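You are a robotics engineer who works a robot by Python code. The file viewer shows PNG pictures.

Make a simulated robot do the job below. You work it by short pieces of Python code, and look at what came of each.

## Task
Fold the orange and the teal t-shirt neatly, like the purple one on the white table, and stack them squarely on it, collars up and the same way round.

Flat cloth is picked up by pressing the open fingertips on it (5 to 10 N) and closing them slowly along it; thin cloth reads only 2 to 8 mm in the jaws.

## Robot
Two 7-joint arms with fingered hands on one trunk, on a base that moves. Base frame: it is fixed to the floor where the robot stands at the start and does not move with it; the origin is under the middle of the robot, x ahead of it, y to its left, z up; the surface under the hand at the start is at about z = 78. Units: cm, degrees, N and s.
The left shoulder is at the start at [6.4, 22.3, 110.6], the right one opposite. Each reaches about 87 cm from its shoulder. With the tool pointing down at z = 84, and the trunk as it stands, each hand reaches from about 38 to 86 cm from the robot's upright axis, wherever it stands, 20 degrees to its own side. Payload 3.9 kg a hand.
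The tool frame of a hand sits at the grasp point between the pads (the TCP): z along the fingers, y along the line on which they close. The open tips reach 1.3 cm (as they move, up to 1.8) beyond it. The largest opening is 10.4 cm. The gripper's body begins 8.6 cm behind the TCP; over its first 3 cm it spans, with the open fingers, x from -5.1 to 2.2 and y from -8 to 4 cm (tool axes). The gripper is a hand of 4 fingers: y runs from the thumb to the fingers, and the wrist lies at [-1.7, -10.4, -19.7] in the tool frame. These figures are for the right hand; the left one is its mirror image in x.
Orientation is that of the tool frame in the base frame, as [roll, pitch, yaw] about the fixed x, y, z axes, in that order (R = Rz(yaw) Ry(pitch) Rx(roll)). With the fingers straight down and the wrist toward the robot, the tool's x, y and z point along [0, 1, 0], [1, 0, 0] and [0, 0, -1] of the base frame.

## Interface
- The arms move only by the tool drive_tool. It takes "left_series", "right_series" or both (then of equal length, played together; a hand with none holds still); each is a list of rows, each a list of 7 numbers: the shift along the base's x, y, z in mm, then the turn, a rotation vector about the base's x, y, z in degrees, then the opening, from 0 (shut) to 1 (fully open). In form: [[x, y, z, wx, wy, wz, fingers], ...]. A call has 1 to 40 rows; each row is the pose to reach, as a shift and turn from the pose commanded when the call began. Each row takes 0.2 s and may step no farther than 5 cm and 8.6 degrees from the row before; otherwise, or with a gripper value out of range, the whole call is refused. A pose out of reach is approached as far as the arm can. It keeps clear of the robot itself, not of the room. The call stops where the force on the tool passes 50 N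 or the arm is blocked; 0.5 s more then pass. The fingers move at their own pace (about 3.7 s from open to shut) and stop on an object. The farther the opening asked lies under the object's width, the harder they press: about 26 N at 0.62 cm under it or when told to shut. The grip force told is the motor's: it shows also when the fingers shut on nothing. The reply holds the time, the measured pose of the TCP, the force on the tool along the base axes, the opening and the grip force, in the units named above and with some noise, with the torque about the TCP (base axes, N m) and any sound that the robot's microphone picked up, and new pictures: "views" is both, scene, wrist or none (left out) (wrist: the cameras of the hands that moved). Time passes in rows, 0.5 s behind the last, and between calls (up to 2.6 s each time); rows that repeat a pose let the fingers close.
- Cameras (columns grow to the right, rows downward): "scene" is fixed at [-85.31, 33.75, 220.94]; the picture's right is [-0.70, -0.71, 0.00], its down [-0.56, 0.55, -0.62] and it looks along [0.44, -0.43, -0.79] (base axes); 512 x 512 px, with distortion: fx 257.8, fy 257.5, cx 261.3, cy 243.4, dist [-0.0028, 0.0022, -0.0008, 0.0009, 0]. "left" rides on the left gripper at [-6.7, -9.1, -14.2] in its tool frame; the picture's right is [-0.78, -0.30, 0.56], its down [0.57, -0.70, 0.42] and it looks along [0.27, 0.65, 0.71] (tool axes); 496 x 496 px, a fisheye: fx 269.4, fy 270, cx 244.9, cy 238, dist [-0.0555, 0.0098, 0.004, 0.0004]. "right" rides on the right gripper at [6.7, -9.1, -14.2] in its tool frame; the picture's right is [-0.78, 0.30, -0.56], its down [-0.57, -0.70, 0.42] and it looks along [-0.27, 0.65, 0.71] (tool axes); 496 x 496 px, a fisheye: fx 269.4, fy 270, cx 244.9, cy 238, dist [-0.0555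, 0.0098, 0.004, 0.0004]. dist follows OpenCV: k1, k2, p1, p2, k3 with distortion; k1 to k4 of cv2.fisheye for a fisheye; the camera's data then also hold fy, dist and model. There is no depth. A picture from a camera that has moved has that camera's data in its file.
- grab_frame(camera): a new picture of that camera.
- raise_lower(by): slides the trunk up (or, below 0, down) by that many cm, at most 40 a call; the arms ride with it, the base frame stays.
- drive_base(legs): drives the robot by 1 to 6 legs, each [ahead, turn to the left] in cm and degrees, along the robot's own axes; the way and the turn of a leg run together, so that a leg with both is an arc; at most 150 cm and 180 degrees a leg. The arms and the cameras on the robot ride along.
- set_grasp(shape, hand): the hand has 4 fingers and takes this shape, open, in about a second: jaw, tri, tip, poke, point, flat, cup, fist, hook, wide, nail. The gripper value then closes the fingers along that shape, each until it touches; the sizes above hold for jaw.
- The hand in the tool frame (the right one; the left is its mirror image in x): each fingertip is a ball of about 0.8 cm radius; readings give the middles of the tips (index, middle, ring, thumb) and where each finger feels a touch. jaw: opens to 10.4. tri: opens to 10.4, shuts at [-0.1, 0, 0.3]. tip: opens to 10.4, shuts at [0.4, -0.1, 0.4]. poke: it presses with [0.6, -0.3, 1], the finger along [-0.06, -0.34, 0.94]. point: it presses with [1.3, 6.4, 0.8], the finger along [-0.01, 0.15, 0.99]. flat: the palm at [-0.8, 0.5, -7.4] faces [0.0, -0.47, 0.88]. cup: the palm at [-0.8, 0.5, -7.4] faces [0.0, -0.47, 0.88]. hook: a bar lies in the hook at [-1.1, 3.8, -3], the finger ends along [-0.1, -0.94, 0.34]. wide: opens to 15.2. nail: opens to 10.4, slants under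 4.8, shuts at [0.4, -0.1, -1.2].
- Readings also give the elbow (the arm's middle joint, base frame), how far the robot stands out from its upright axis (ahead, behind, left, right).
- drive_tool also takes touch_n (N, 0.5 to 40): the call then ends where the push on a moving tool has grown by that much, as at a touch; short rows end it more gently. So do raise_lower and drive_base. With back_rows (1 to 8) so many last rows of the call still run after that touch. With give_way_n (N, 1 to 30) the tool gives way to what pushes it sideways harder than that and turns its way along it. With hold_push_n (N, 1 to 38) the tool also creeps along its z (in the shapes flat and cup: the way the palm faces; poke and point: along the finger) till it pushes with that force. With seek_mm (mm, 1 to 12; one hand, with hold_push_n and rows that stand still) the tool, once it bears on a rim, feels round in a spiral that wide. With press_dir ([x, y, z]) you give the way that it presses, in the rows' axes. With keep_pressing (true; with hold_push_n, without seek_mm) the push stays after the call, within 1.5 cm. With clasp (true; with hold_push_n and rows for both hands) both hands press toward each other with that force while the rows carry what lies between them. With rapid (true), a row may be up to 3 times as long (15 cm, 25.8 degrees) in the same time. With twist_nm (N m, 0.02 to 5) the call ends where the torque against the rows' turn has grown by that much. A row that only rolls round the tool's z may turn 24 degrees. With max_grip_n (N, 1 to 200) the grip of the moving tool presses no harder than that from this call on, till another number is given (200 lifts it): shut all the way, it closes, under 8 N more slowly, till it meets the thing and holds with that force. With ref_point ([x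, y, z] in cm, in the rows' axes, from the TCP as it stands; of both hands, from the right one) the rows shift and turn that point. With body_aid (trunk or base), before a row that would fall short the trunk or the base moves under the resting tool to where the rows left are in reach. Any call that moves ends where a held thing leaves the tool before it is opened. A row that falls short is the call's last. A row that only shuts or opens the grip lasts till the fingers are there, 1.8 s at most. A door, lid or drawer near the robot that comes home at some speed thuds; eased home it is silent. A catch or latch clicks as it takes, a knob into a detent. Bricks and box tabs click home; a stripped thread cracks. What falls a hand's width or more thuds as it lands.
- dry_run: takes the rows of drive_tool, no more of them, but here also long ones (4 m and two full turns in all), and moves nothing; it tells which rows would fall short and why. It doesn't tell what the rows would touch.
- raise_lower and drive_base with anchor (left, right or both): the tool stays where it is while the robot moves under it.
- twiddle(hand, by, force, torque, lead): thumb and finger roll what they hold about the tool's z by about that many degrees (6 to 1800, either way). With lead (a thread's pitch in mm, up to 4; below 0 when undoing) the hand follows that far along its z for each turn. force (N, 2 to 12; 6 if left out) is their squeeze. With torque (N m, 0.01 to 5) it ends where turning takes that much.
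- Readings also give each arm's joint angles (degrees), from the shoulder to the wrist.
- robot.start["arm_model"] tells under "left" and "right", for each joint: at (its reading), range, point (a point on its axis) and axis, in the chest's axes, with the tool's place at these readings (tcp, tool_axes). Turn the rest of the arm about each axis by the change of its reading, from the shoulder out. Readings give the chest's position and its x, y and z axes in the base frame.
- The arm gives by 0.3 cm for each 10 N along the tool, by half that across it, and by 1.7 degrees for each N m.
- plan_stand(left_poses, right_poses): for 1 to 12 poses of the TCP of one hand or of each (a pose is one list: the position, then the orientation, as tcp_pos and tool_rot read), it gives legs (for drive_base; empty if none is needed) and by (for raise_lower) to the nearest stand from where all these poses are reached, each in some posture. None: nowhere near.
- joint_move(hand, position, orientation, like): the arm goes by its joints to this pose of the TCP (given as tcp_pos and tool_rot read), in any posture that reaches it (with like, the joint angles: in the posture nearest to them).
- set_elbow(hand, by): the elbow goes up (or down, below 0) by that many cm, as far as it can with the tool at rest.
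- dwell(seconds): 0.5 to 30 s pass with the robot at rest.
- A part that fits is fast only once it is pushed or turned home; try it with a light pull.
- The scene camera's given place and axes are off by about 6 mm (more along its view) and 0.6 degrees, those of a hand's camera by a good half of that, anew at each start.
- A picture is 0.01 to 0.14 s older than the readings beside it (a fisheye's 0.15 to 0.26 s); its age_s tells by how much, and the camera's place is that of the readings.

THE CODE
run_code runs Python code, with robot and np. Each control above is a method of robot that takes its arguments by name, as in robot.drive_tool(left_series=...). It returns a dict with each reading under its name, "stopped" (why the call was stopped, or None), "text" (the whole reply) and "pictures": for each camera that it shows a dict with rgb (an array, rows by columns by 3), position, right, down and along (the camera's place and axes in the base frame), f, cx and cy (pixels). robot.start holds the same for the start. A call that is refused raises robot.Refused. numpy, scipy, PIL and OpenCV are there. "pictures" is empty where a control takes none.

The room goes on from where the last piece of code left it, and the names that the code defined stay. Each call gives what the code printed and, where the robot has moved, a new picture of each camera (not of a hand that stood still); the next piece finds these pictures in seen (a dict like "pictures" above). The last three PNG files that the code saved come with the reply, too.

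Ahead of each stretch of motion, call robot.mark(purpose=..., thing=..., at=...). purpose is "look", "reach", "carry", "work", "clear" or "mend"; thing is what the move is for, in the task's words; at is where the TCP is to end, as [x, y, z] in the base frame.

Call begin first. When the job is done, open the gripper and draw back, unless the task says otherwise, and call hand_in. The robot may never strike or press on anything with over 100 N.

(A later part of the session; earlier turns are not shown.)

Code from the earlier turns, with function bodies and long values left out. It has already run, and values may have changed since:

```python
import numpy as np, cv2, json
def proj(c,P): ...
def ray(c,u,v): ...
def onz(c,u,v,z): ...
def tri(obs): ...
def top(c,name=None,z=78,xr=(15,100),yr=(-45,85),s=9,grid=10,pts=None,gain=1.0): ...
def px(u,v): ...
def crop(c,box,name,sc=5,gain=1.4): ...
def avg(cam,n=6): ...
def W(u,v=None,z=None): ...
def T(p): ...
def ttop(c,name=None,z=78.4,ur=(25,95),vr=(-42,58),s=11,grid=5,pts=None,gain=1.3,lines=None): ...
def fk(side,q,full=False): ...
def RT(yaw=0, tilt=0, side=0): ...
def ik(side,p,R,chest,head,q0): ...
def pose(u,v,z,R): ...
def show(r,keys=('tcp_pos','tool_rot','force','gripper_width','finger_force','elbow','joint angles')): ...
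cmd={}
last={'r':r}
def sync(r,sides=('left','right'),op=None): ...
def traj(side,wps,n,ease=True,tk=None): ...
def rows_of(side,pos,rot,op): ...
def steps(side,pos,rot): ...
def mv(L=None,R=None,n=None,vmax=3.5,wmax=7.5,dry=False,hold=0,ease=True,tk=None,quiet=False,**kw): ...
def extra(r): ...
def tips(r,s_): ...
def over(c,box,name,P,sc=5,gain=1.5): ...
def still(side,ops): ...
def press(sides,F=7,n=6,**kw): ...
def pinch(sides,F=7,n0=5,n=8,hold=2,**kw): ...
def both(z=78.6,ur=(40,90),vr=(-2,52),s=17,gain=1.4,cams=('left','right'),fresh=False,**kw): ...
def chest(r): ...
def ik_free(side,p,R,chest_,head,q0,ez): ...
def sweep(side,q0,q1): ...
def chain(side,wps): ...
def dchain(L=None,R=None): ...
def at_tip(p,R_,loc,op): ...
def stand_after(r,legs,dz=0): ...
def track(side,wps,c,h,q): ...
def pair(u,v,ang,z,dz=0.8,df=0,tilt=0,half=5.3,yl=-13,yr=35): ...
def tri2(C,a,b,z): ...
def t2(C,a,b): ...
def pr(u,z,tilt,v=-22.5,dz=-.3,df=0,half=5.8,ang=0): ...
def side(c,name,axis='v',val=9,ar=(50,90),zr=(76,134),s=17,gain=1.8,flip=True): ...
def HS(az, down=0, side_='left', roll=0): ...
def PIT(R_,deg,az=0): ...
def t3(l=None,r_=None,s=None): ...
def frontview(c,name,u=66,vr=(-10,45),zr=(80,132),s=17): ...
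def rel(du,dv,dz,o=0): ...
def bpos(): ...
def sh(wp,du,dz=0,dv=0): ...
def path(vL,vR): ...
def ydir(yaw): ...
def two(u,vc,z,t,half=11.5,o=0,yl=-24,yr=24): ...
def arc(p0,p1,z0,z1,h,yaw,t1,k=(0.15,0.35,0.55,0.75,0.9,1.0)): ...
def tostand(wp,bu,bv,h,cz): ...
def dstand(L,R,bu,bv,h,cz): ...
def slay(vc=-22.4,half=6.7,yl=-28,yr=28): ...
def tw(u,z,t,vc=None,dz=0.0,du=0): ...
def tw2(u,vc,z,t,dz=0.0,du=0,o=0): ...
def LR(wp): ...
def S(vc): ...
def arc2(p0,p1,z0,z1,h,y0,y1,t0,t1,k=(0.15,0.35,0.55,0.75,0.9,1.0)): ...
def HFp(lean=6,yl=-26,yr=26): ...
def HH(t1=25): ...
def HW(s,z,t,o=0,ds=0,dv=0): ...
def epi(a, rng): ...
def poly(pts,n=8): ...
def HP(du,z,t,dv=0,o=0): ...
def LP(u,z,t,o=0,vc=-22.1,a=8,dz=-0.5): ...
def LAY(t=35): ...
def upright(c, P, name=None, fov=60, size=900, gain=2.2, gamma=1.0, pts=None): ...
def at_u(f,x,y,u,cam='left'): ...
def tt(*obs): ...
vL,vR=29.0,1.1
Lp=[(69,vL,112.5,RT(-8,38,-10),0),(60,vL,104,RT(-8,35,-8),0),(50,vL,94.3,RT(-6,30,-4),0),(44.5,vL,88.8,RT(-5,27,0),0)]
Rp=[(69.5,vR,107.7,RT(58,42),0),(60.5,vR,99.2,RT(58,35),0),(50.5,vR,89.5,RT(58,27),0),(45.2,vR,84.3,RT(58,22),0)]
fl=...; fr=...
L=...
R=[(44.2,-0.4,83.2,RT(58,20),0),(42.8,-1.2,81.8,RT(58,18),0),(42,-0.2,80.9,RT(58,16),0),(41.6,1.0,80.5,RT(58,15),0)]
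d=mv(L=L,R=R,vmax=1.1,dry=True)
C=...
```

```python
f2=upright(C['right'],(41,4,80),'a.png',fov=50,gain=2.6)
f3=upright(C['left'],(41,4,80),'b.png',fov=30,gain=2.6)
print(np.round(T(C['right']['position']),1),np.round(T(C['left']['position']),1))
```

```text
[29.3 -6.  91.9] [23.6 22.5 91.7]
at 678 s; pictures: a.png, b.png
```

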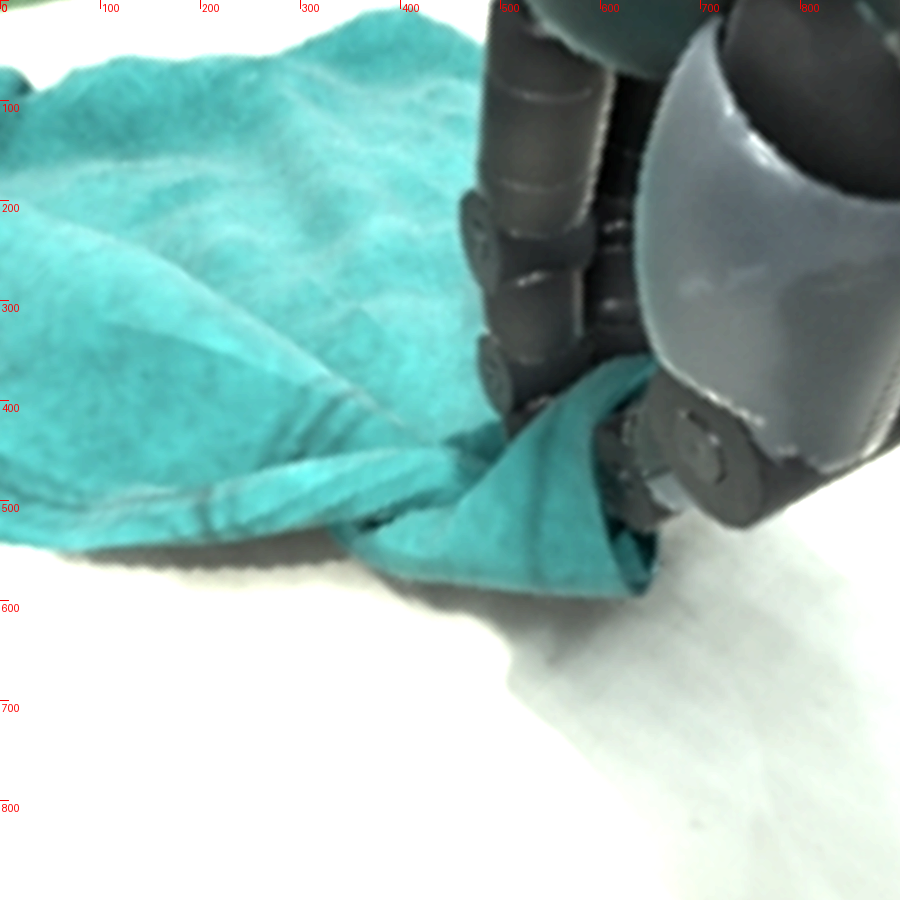

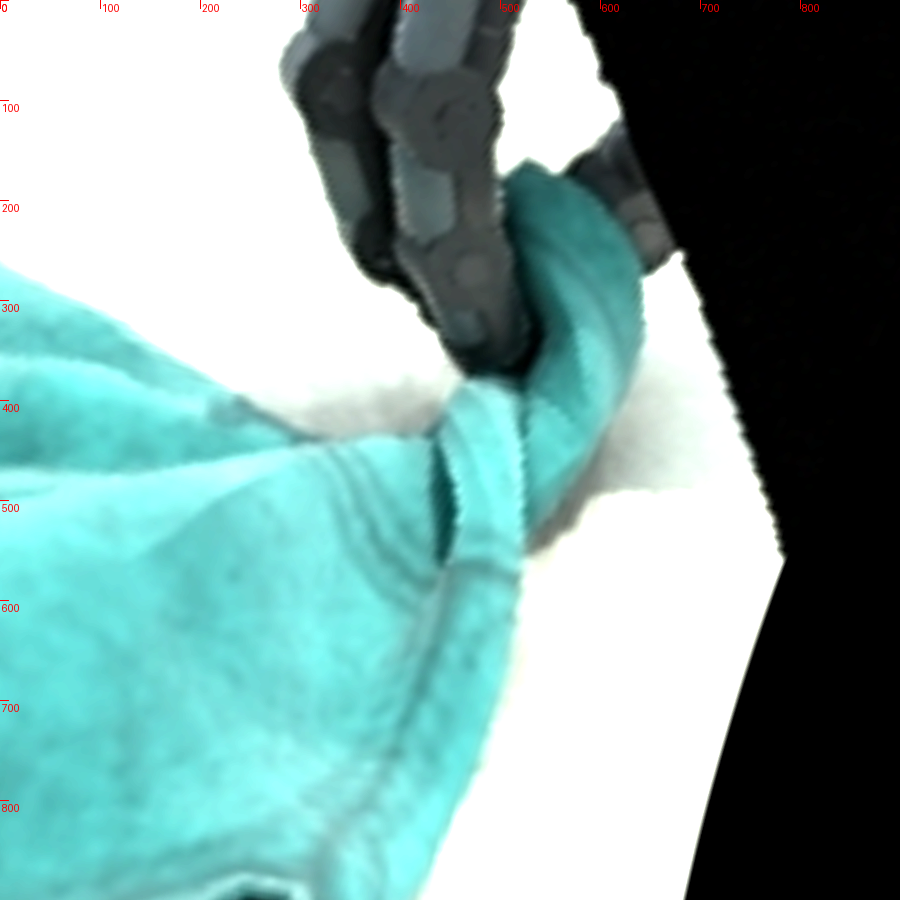

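```python
R=[(43.3,1.8,83.6,RT(42,28),0),(44,1.8,84.4,RT(28,40),0),(42.3,1.2,82.2,RT(20,42),0),(41.3,0.9,81.6,RT(18,40),0)]
d=mv(R=R,vmax=1.2,wmax=6,dry=True)
if 'every row' in d['text']:
    r=mv(R=R,vmax=1.2,wmax=6)
    C={k:avg(k,4) for k in('left','right')}
    f2=upright(C['right'],(42,3,80),'a.png',fov=50,gain=2.6)
    f3=upright(C['left'],(42,3,80),'b.png',fov=30,gain=2.6)
```

```text
rows 16 [[1.2, 5.9]] every row is in reach
right fingertips at the last pose, as now bent (base frame): [[40.0, 12.7, 81.9], [41.1, 11.2, 81.9], [41.7, 9.4, 81.8], [39.6, 11.3, 81.5]]
t 681.5 stopped: None base [-4.59, 9.44, 15.2] chest [-4.61, 9.66, 122.97]
left T [36.86 28.83 80.99] rot [163.7, -2.9, 100.7] F [0.1, -0.1, 0.4] w 0.26 ff 25.7 elb [ 16.  59. 116.] q [36.4, 74.7, -104.0, 128.5, -35.0, -65.2, 116.7]
right T [41.28  0.93 81.53] rot [140.2, 0.0, 123.2] F [-0.1, -0.1, 0.4] w 0.58 ff 26.1 elb [-11. -12.  98.] q [-37.1, 6.5, -28.1, 113.5, -23.4, -1.0, 15.2]
at 682 s; pictures: scene, right, a.png, b.png
```

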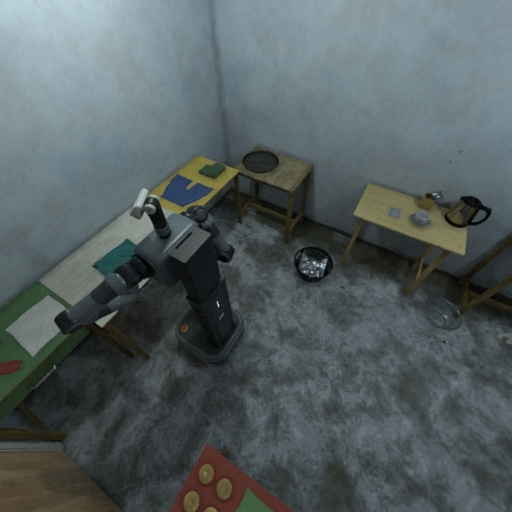

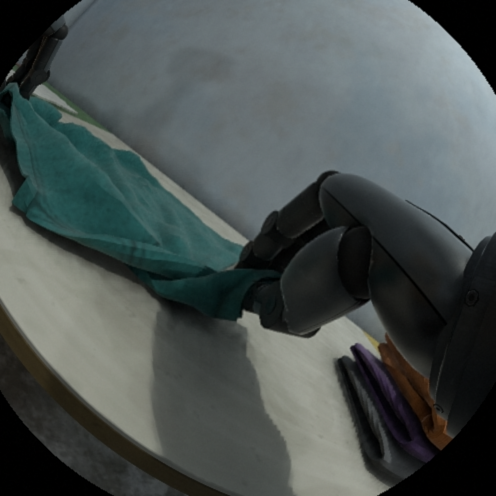

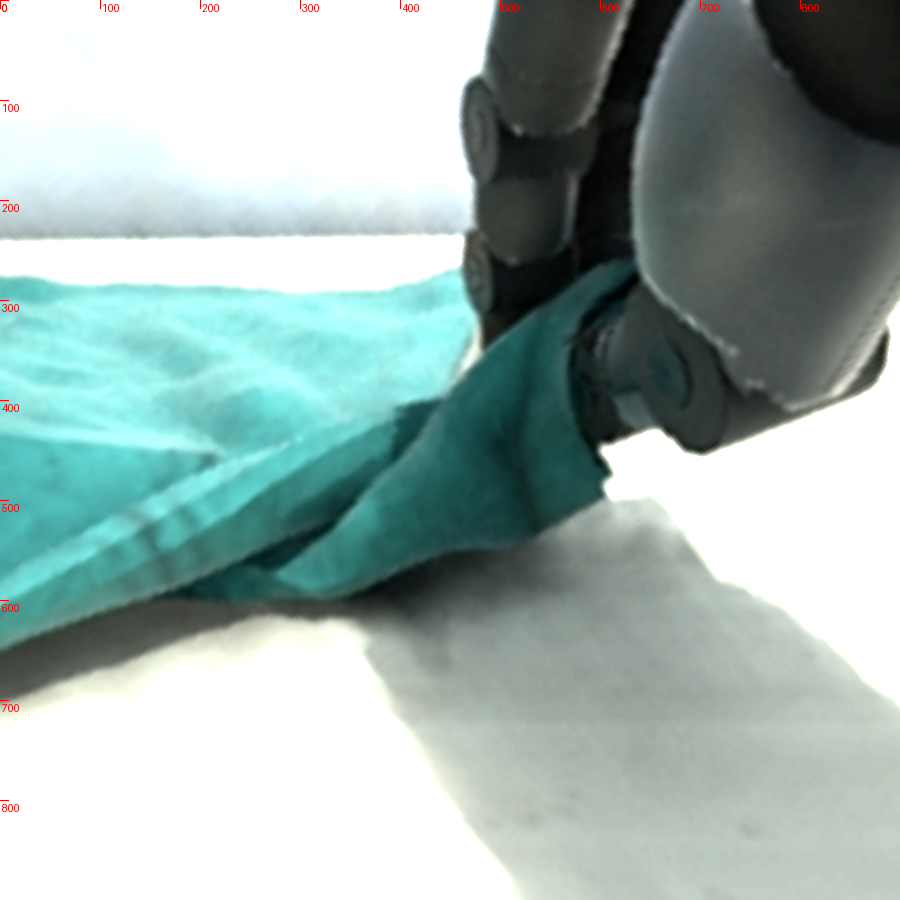

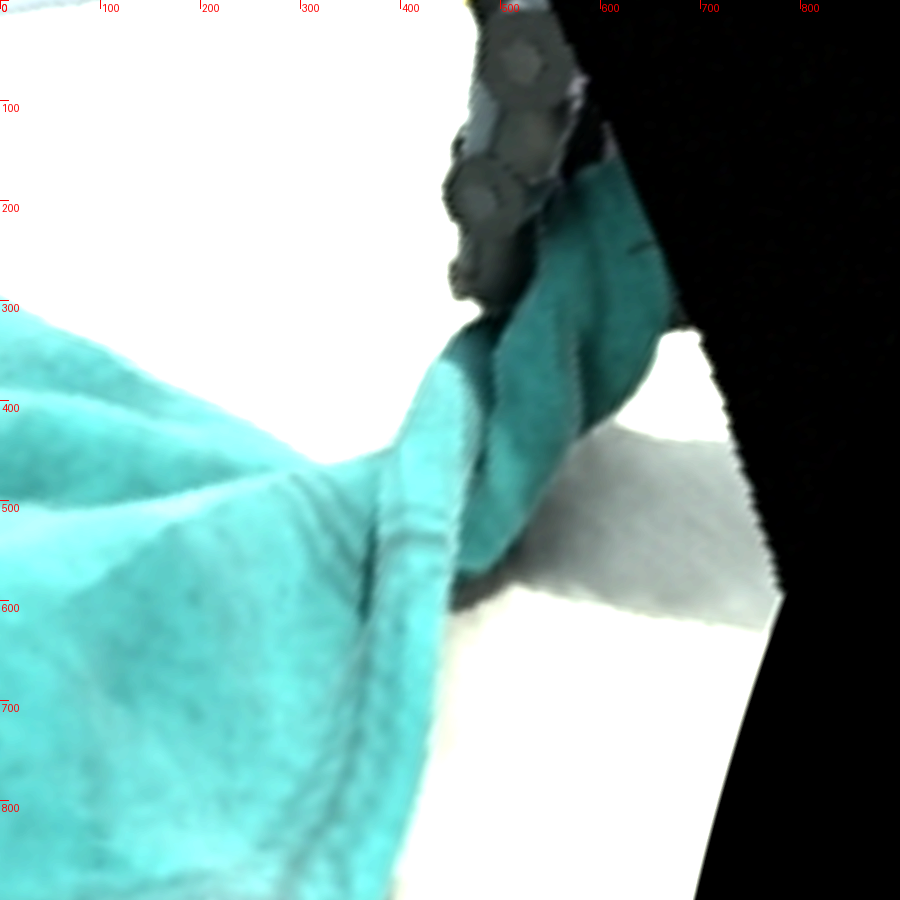

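```python
L=[(36.3,28.8,80.8,RT(-5,12,0),1.2),(35,28.8,80.6,RT(-5,5,0),2.6),(33,28.8,80.5,RT(-5,0,0),2.6)]
R=[(40.6,0.8,81.5,RT(18,27),1.5),(38.8,0.6,81.0,RT(18,12),2.8),(35.5,0.4,80.3,RT(18,2),2.8)]
L2=[(33,29,84,RT(-5,0,0),2.6),(38,31,92,RT(-10,5),2.6),(44,33,98,RT(-15,10),2.6)]
R2=[(35.4,0.4,84,RT(18,0),2.8),(39,0,92,RT(18,5),2.6),(44,1,98,RT(18,10),2.6)]
d=mv(L=L,R=R,n=13,dry=True)
if 'every row' in d['text'] and dchain(L+L2,R+R2):
    robot.mark(purpose="clear",thing="teal t-shirt",at=list(W(44,33,98)))
    r=mv(L=L,R=R,n=13,quiet=True)
    r=mv(L=L2,R=R2,vmax=2.6)
    C=both(z=78.8,ur=(28,78),vr=(-10,45),s=17,gain=1.8)
```

```text
rows 13 [[0.5, 2.1], [0.8, 4.4]] every row is in reach
left fingertips at the last pose, as now bent (base frame): [[25.7, 35.7, 80.1], [25.3, 37.6, 80.2], [24.4, 39.4, 80.4], [24.3, 36.3, 80.5]]
right fingertips at the last pose, as now bent (base frame): [[34.5, 10.8, 80.0], [35.6, 9.2, 80.0], [36.3, 7.4, 80.1], [34.1, 9.3, 80.3]]
['left hand would fall short: row 5, 6 (row 5: joint 3, 4 at its end (1 is at the shoulder); short by 3.7 cm and 3.0 degrees; another posture of the arm reaches the last pose; with body_aid the robot looks for a place from which the rows are in reach)']
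at 682 s; pictures: scene
```

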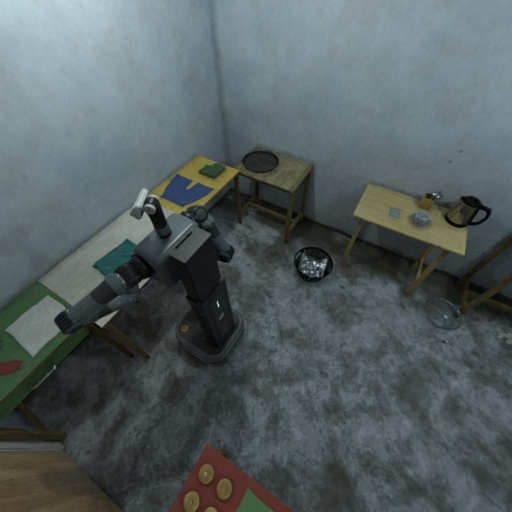

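```python
L2=[(33.3,29,83.5,RT(-5,0,0),2.6),(41,31,88,RT(-10,5),2.6),(50,33,94,RT(-15,8),2.6)]
R2=[(35.6,0.4,83.5,RT(18,0),2.8),(41,0,89,RT(18,5),2.6),(48,1,95,RT(18,8),2.6)]
if dchain(L+L2,R+R2):
    robot.mark(purpose="clear",thing="teal t-shirt",at=list(W(50,33,94)))
    r=mv(L=L,R=R,n=13,quiet=True)
    d=mv(L=L2,R=R2,vmax=2.6,dry=True)
    r=mv(L=L2,R=R2,vmax=2.6)
    C=both(z=78.8,ur=(28,78),vr=(-10,45),s=17,gain=1.8)
```

```text
['every row is in reach']
rows 17 [[2.5, 1.6], [2.1, 1.1]] every row is in reach
left fingertips at the last pose, as now bent (base frame): [[42.0, 43.9, 93.9], [42.0, 45.9, 93.9], [42.0, 47.9, 94.2], [37.8, 44.8, 93.4]]
right fingertips at the last pose, as now bent (base frame): [[47.5, 15.4, 94.8], [48.6, 13.7, 94.8], [49.6, 12.0, 95.1], [44.2, 12.2, 94.3]]
t 688.5 stopped: None base [-4.59, 9.44, 15.2] chest [-4.59, 9.67, 122.98]
left T [50.07 33.01 94.04] rot [172.3, 0.1, 90.2] F [-0.3, -0.1, 0.3] w 2.61 ff 0.0 elb [ 16.  60. 127.] q [63.6, 92.0, -96.4, 130.8, 15.7, -33.5, 84.1]
right T [47.96  1.06 94.93] rot [172.3, 0.0, 123.1] F [0.2, -0.1, 0.5] w 2.64 ff 0.0 elb [  9. -17.  95.] q [2.5, 13.3, -27.3, 130.0, 1.9, -82.1, 16.3]
at 688 s; pictures: scene, right, left, a.png, b.png
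```

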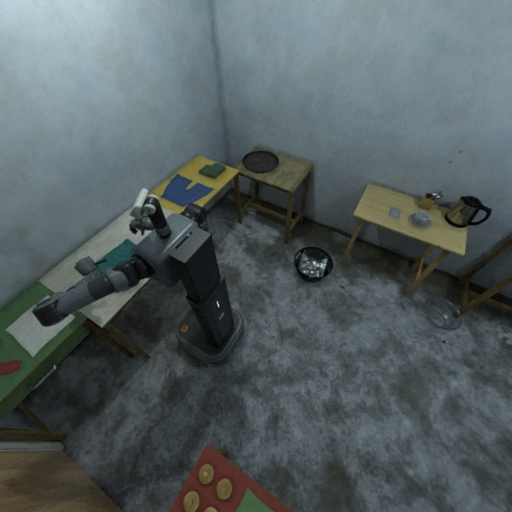

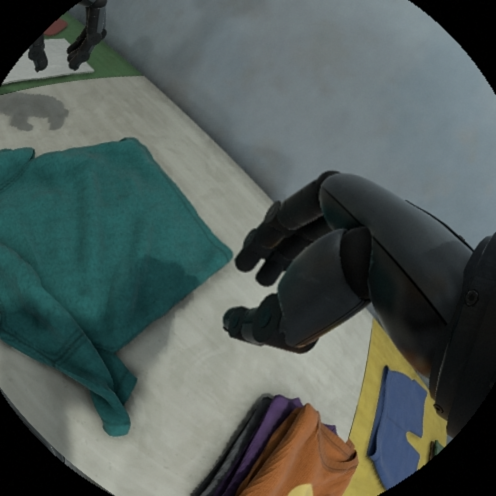

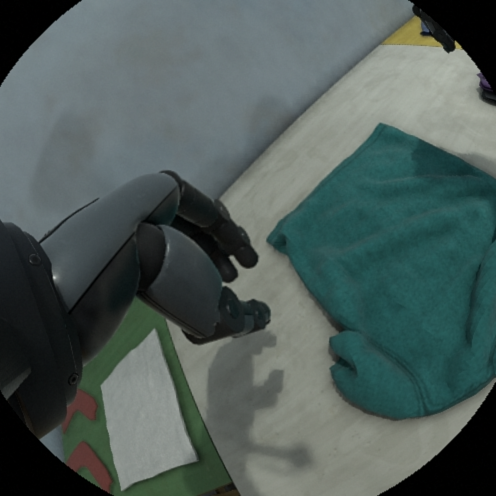

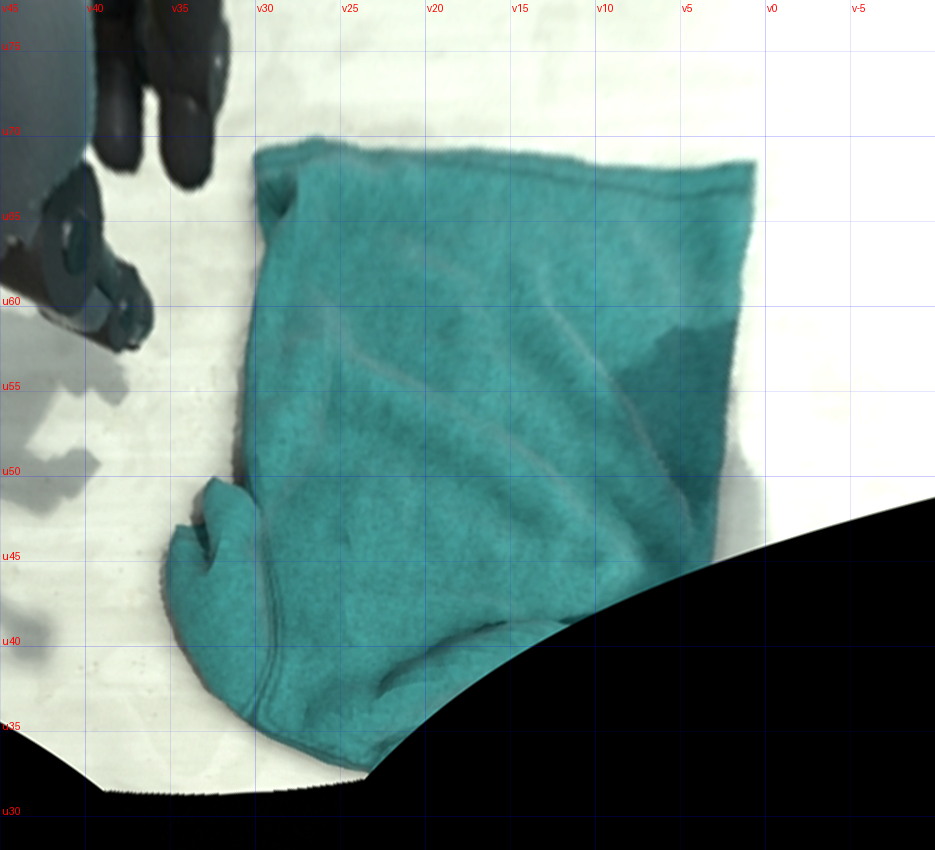

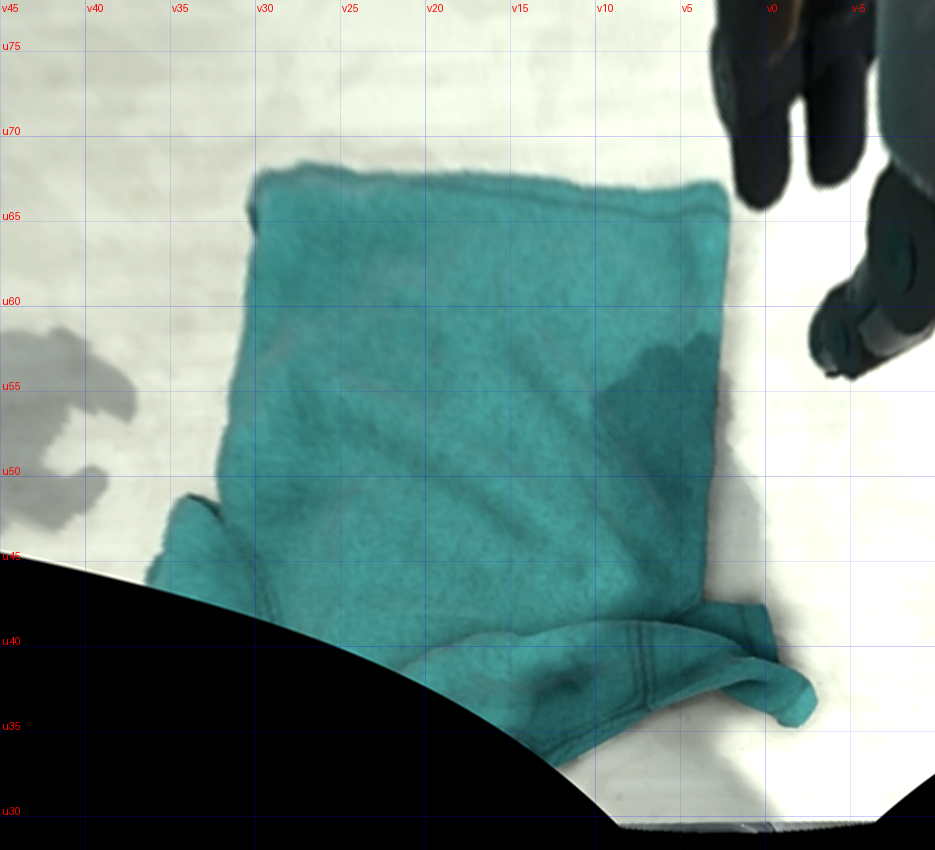

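```python
C={k:avg(k,10) for k in('left','right','scene')}
f2=upright(C['right'],(40,5,79),'a.png',fov=45,gain=2.4)
f3=upright(C['left'],(42,29,79),'b.png',fov=45,gain=2.4)
def SF(far,yn,yf):
    near=[(39,0,84,RT(yn,0),2.6),(39,0,79.3,RT(yn,0),2.6),(39,9,87,RT(yn,0),0),(40,20,81,RT(yn,0),0)]
    fr_=[(66,4,84,RT(yf,0),2.6),(66,4,79.3,RT(yf,0),2.6),(66,8,84,RT(yf,0),0),(66,12,81,RT(yf,0),0)]
    return (fr_,near) if far=='left' else (near,fr_)
for cz in (123,116):
    for far,yn,yf in (('left',90,-90),('left',70,-70),('right',-90,90),('right',-70,70)):
        L,R=SF(far,yn,yf);print(cz,far,yn,yf,dstand(L,R,-2,10.3,0.3,cz))
```

```text
123 left 90 -90 ['left hand would fall short: row 1, 2, 3, 4 (row 1: joint 3 at its end (1 is at the shoulder); short by 2.6 cm and 6.0 degrees; the last pose is in rea']
123 left 70 -70 ['left hand would fall short: row 2, 3 (row 2: joint 3 at its end (1 is at the shoulder); short by 3.6 cm and 0.0 degrees; another posture of the arm re']
123 right -90 90 ['right hand would fall short: row 2, 3, 4 (row 2: the arm is stretched; short by 3.5 cm and 0.0 degrees; the last pose is in reach with the trunk moved']
123 right -70 70 ['every row is in reach']
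116 left 90 -90 ['left hand would fall short: row 1, 2, 3 (row 1: joint 3 at its end (1 is at the shoulder); short by 1.0 cm and 2.0 degrees; another posture of the arm']
116 left 70 -70 ['every row is in reach']
116 right -90 90 ['every row is in reach']
116 right -70 70 ['every row is in reach']
at 688 s; pictures: scene, a.png, b.png
```

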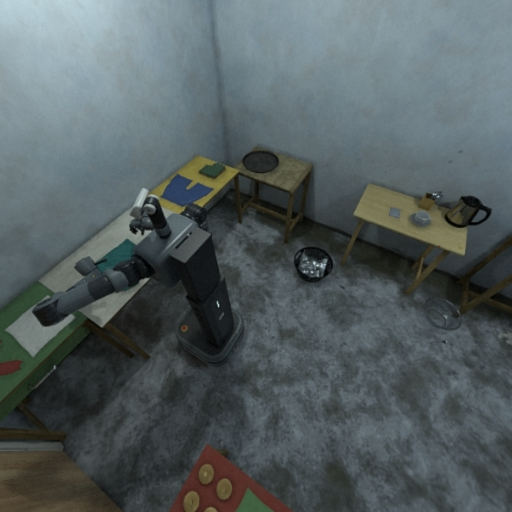

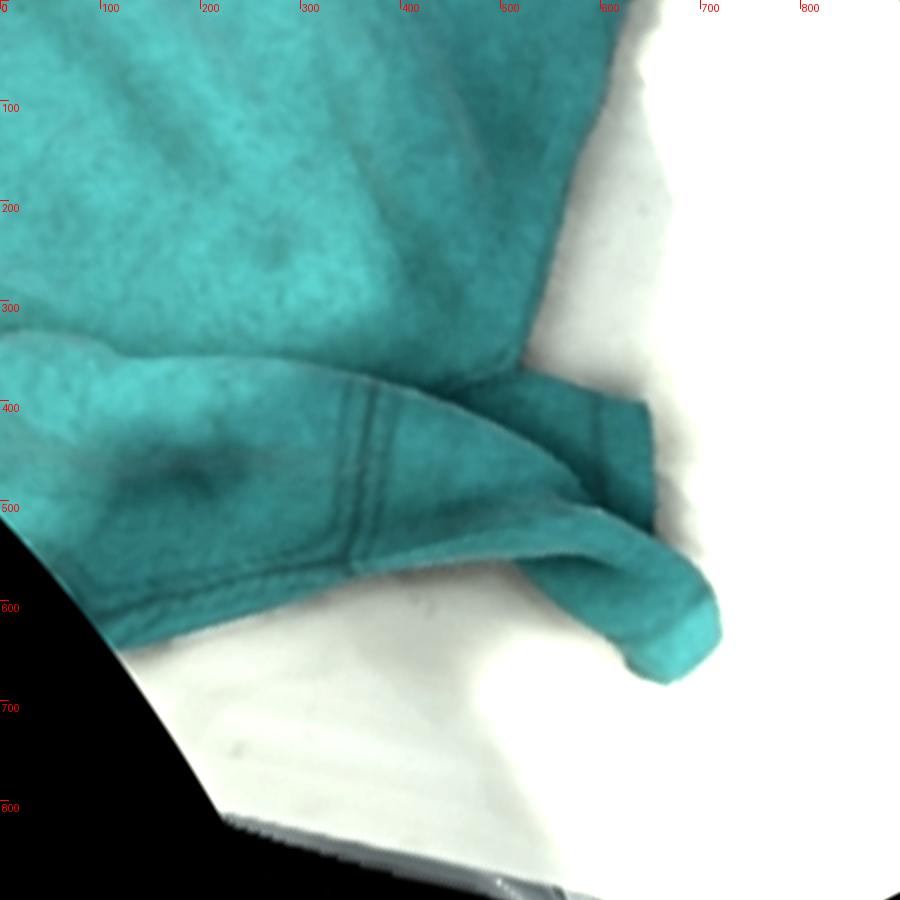

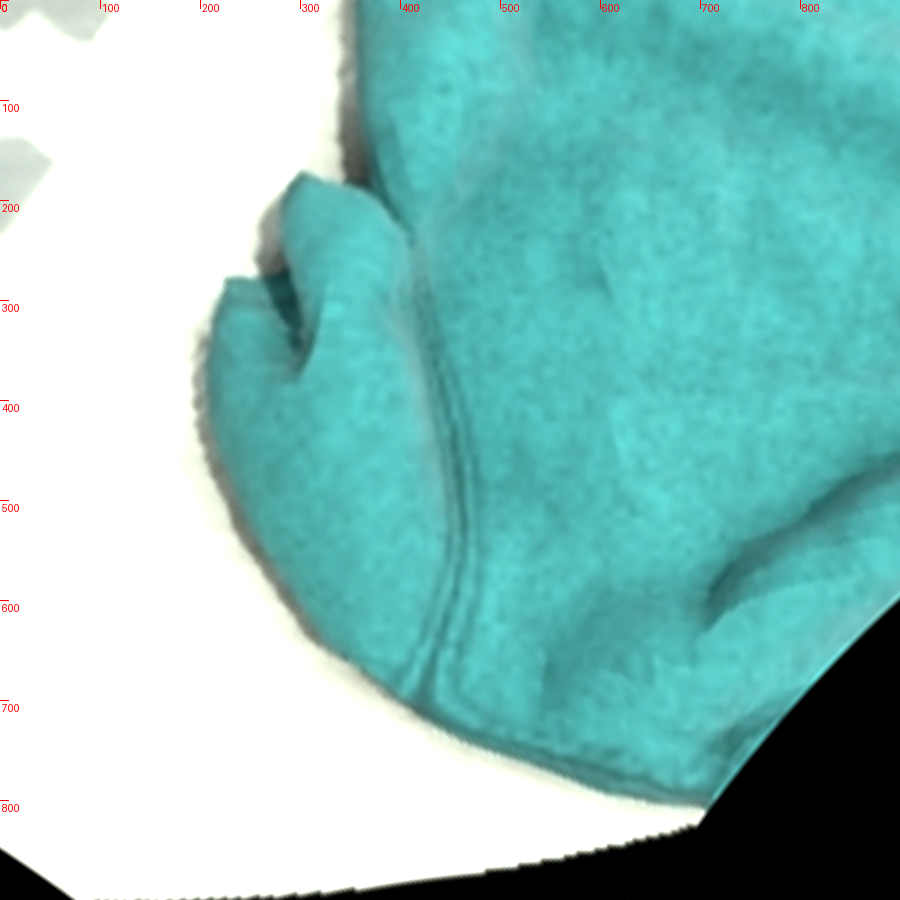

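```python
print(t2(C,(381,124),(232,254)),t2(C,(267,241),(135,139)))
pL=np.array([64.3,4.3]);pR=np.array([35.8,8.5])
L=[(58,20,94,RT(-50,4),2.6),(pL[0],pL[1],93,RT(-78,0),2.6)]
R=[(42,3,94,RT(40,4),2.6),(pR[0]+0.5,pR[1],92.5,RT(62,0),2.6)]
d=mv(L=L,R=R,vmax=2.6,dry=True)
Lf=[(pL[0],pL[1],85,RT(-78,0),2.6),(pL[0],pL[1],79.7,RT(-78,0),2.6),(pL[0]+3.5,pL[1]-0.3,80.5,RT(-78,0),0),(67.8,8,85,RT(-78,0),0),(67.8,12,81,RT(-78,0),0)]
Rf=[(pR[0],pR[1],84.5,RT(62,0),2.6),(pR[0],pR[1],79.3,RT(62,0),2.6),(pR[0]-1.5,pR[1],79.3,RT(62,0),2.6),(38,0,79.3,RT(70,0),2.6),(41,21,81,RT(70,0),0)]
print(dstand(Lf,Rf,-2,10.3,0.3,115));print(dstand(Lf,Rf,-2,10.3,0.3,117))
```

```text
(array([65.9,  2.6, 80.2]), np.float64(1.6)) (array([68.6, 30. , 78.3]), np.float64(1.5))
rows 16 [[2.6, 5.6], [1.2, 3.6]] every row is in reach
left fingertips at the last pose, as now bent (base frame): [[61.2, 18.4, 92.6], [63.0, 19.4, 92.6], [64.8, 20.3, 92.9], [60.1, 22.6, 92.7]]
right fingertips at the last pose, as now bent (base frame): [[32.5, 19.9, 92.0], [34.4, 19.4, 92.0], [36.4, 19.0, 92.3], [32.4, 15.5, 92.1]]
['left hand would fall short: row 3 (row 3: the arm is stretched; short by 1.1 cm and 0.0 degrees; another posture of the arm reaches the last pose; wit']
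['left hand would fall short: row 3, 4 (row 3: joint 3 at its end (1 is at the shoulder); short by 2.2 cm and 0.0 degrees; another posture of the arm re']
at 688 s; pictures: scene
```

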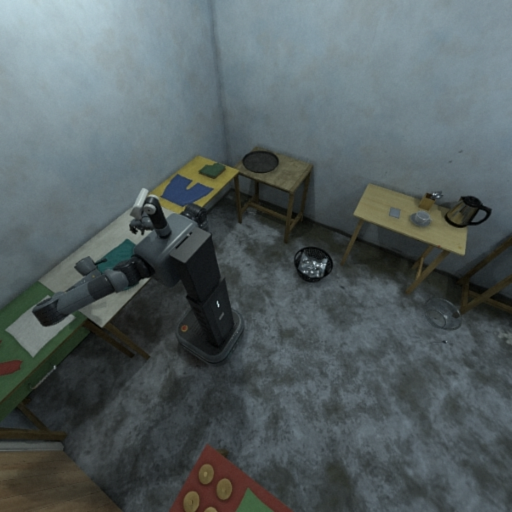

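```python
for cz in (115,112):
  for yw,sd in ((-78,0),(-70,0),(-62,0),(-78,8)):
    Lf=[(pL[0],pL[1],85,RT(yw,0,sd),2.6),(pL[0],pL[1],79.7,RT(yw,0,sd),2.6),(pL[0]+3.5,pL[1]-0.3,80.5,RT(yw,0,sd),0),(67.8,8,85,RT(yw,0,sd),0),(67.8,12,81,RT(yw,0,sd),0)]
    print(cz,yw,sd,[x[:110] for x in dstand(Lf,Rf,-2,10.3,0.3,cz)])
  for yw in (78,68):
    Rl=[(55,20,88,RT(yw),2.6),(66.5,28,85,RT(yw),2.6),(66.5,28,79.3,RT(yw),2.6),(67,24,85,RT(yw),0),(67,19,80.5,RT(yw),0)]
    Ll=[(50,34,88,RT(-40),2.6),(45,34,85,RT(-40),2.6),(45,34,79.7,RT(-40),2.6),(42,28,88,RT(-70),0),(42,13,81.5,RT(-70),0)]
    print(cz,'left fold',yw,[x[:110] for x in dstand(Ll,Rl,-2,10.3,0.3,cz)])
```

```text
115 -78 0 ['left hand would fall short: row 3 (row 3: the arm is stretched; short by 1.1 cm and 0.0 degrees; another postu']
115 -70 0 ['every row is in reach']
115 -62 0 ['every row is in reach']
115 -78 8 ['every row is in reach']
115 left fold 78 ['right hand would fall short: row 2, 3, 4, 5 (row 2: the arm is stretched; short by 2.1 cm and 0.0 degrees; the']
115 left fold 68 ['right hand would fall short: row 2, 3, 4 (row 2: the arm is stretched; short by 0.6 cm and 0.0 degrees; anothe']
112 -78 0 ['every row is in reach']
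112 -70 0 ['every row is in reach']
112 -62 0 ['every row is in reach']
112 -78 8 ['every row is in reach']
112 left fold 78 ['right hand would fall short: row 2, 3, 4 (row 2: the arm is stretched; short by 1.7 cm and 0.0 degrees; anothe']
112 left fold 68 ['right hand would fall short: row 3, 4 (row 3: the arm is stretched; short by 5.6 cm and 0.0 degrees; another p']
at 688 s; pictures: scene
```

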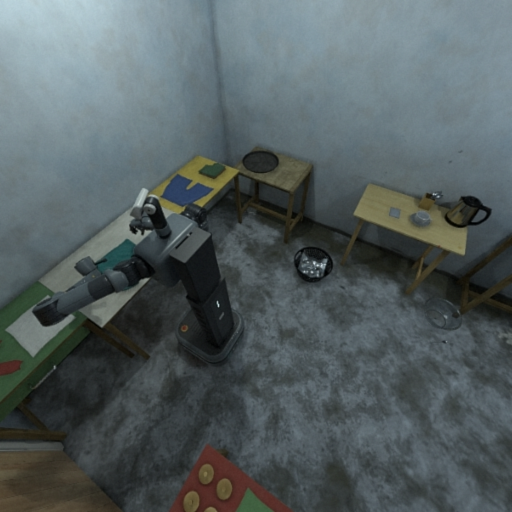

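```python
yL=-74
L=[(58,20,94.5,RT(-50,4),2.6),(pL[0],pL[1],94,RT(yL,0),2.6)]
R=[(42,3,94,RT(40,4),2.6),(pR[0]+1,pR[1],93,RT(62,0),2.6)]
d=mv(L=L,R=R,vmax=2.6,dry=True)
if 'every row' in d['text']:
    robot.mark(purpose="reach",thing="right hem corner and shoulder of the teal t-shirt",at=list(W(pL[0],pL[1],79.7)))
    r=mv(L=L,R=R,vmax=2.6,quiet=True)
    r=robot.raise_lower(by=-9);last['r']=r;sync(r);show(r)
    C={k:avg(k,6) for k in('left','right')}
    tl=[T(p) for p in tips(r,'left')];tr_=[T(p) for p in tips(r,'right')];print(np.round(tl,1),np.round(tr_,1))
    ttop(C['left'],'a.png',z=79.5,ur=(52,74),vr=(-5,20),s=34,gain=2,pts=tl)
    ttop(C['right'],'b.png',z=79.5,ur=(27,52),vr=(-6,28),s=27,gain=2,pts=tr_)
```

```text
rows 16 [[2.6, 5.6], [1.1, 3.6]] every row is in reach
left fingertips at the last pose, as now bent (base frame): [[61.4, 18.5, 93.6], [63.1, 19.5, 93.6], [64.8, 20.5, 93.9], [60.0, 22.5, 93.7]]
right fingertips at the last pose, as now bent (base frame): [[33.0, 20.0, 92.5], [34.9, 19.6, 92.5], [36.9, 19.1, 92.8], [32.9, 15.6, 92.6]]
t 694.0 stopped: None base [-4.59, 9.44, 15.2] chest [-4.63, 9.63, 114.07]
left T [64.38  4.34 85.09] rot [-179.9, 0.0, 30.8] F [0.0, 0.1, 0.4] w 2.61 ff 0.1 elb [ 36.  35. 115.] q [86.3, 26.3, -87.9, 62.1, 116.8, -43.1, -33.8]
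right T [36.75  8.52 83.96] rot [-179.6, -0.2, 166.9] F [-0.1, 0.2, 0.5] w 2.64 ff 0.0 elb [  9. -20.  87.] q [3.2, 21.1, -35.5, 137.9, 29.3, -89.3, -7.8]
[[64.1  2.1 84.7]
 [66.   2.6 84.6]
 [68.   3.2 85. ]
 [63.8  6.4 84.8]] [[36.9 10.7 83.5]
 [38.7  9.8 83.5]
 [40.5  8.9 83.9]
 [35.8  6.6 83.7]]
at 694 s; pictures: scene, right, left, a.png, b.png
```

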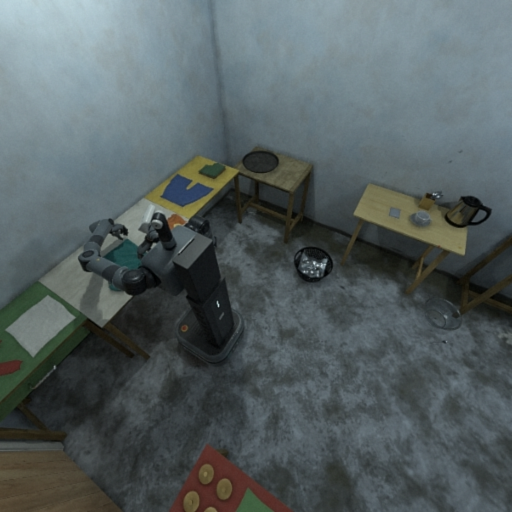

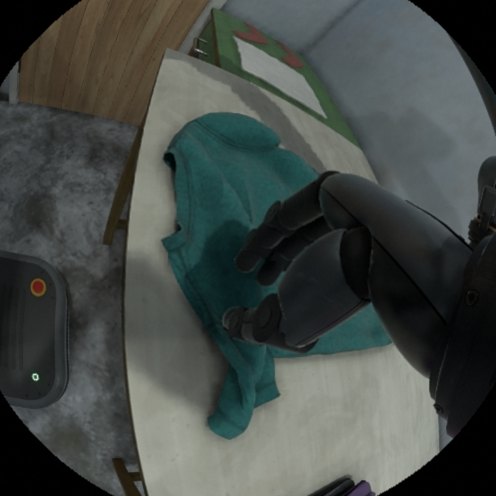

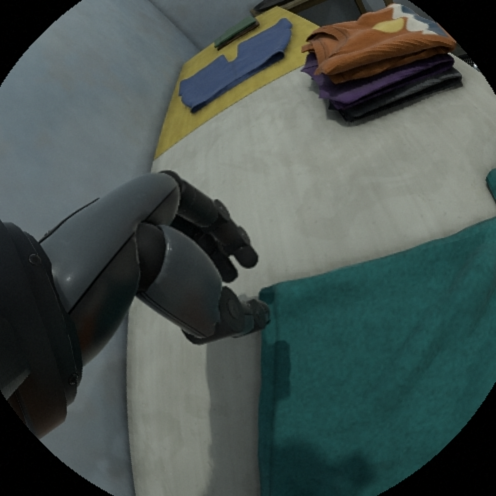

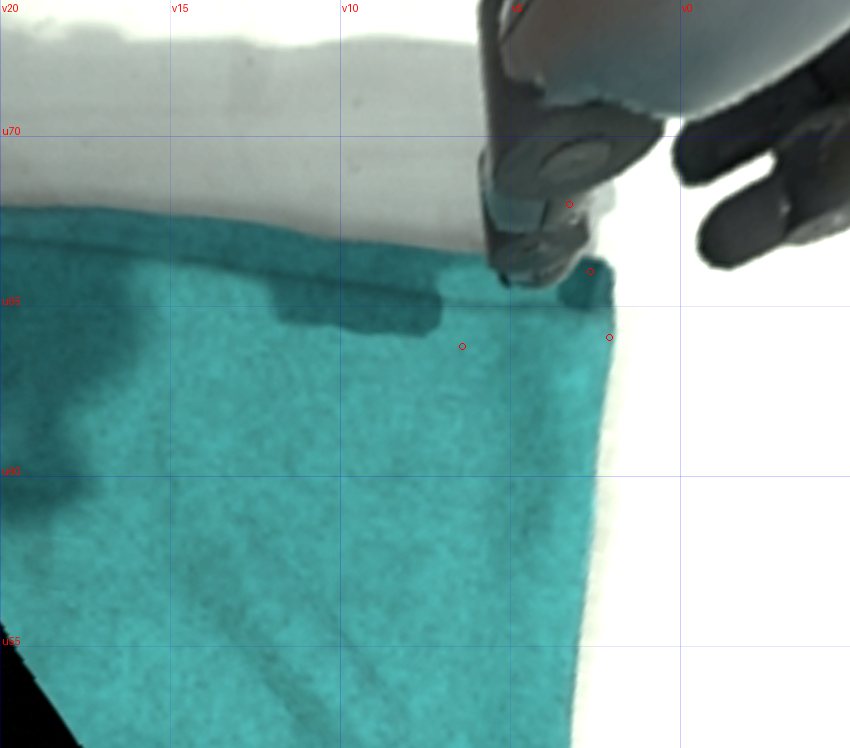

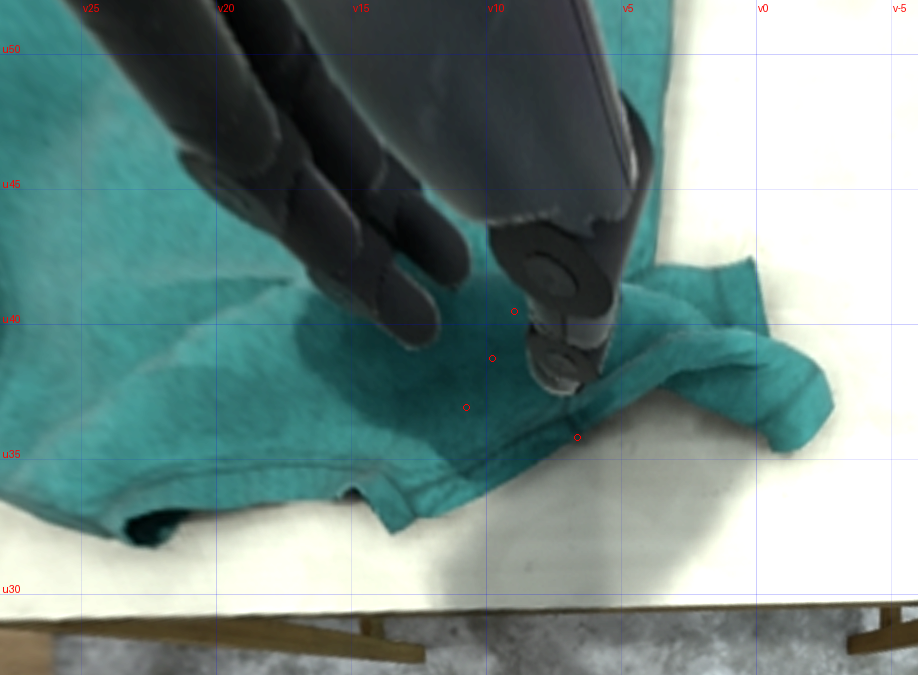

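```python
pL=np.array([63.9,4.2]);pR=np.array([34.3,9.0])
L=[(pL[0],pL[1],80.4,RT(yL,0),2.6)];R=[(pR[0]+0.5,pR[1],82.3,RT(52,-4),2.6),(pR[0],pR[1],79.9,RT(47,-6),2.6)]
ok=dchain(L*2+[(pL[0]+3.6,pL[1]-0.3,80.6,RT(yL,0),0)],R+[(pR[0]-0.8,pR[1]-0.3,79.3,RT(47,-6),2.6)])
if ok:
    r=mv(L=L,R=R,vmax=1.2,quiet=True)
    r=robot.drive_tool(left_series=still('left',[2.6]*4+list(np.linspace(2.6,0,8)[1:])+[0]*2),right_series=still('right',[2.6]*13),hold_push_n=6);last['r']=r;sync(r);cmd['left'][2]=0;show(r)
    robot.mark(purpose="work",thing="smooth the teal t-shirt",at=list(W(pL[0]+3.6,pL[1]-0.3,80.6)))
    zR=T(np.array(r['right_tcp_pos']))[2]
    r=mv(L=[(pL[0]+0.6,pL[1]-0.1,80.7,RT(yL,0),0),(pL[0]+3.4,pL[1]-0.3,80.8,RT(yL,0),0)],R=[(pR[0]-0.7,pR[1]-0.3,zR-0.05,RT(47,-6),2.6)],vmax=0.6)
    C={k:avg(k,6) for k in('left','right')}
    ttop(C['left'],'a.png',z=79,ur=(35,74),vr=(-5,34),s=22,gain=2)
    ttop(C['right'],'b.png',z=79.3,ur=(27,52),vr=(-6,28),s=27,gain=2)
```

```text
['every row is in reach']
t 699.6 stopped: None base [-4.59, 9.44, 15.2] chest [-4.7, 9.61, 114.07]
left T [63.84  4.12 79.39] rot [179.8, -0.1, 30.8] F [-0.1, -0.1, 5.9] w 0.58 ff 26.1 elb [ 36.  34. 111.] q [80.5, 22.1, -87.4, 57.6, 114.0, -40.3, -36.8]
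right T [34.25  8.95 79.45] rot [-174.3, 0.3, 151.9] F [0.8, -0.5, 5.5] w 2.61 ff 0.0 elb [  6. -20.  86.] q [-2.7, 20.1, -45.9, 135.3, 9.6, -87.0, 6.4]
t 702.5 stopped: None base [-4.59, 9.44, 15.2] chest [-4.62, 9.65, 114.06]
left T [67.27  3.97 80.5 ] rot [-179.9, 0.0, 30.7] F [-0.5, 0.0, 0.1] w 0.55 ff 25.3 elb [ 35.  28. 110.] q [80.5, 10.6, -78.4, 34.3, 115.0, -50.4, -48.6]
right T [33.68  8.78 79.42] rot [-174.6, -0.4, 151.9] F [1.3, 1.3, 6.0] w 2.58 ff 0.1 elb [  5. -20.  86.] q [-4.0, 20.7, -45.9, 136.4, 9.7, -86.5, 6.3]
at 703 s; pictures: scene, right, left, a.png, b.png
```

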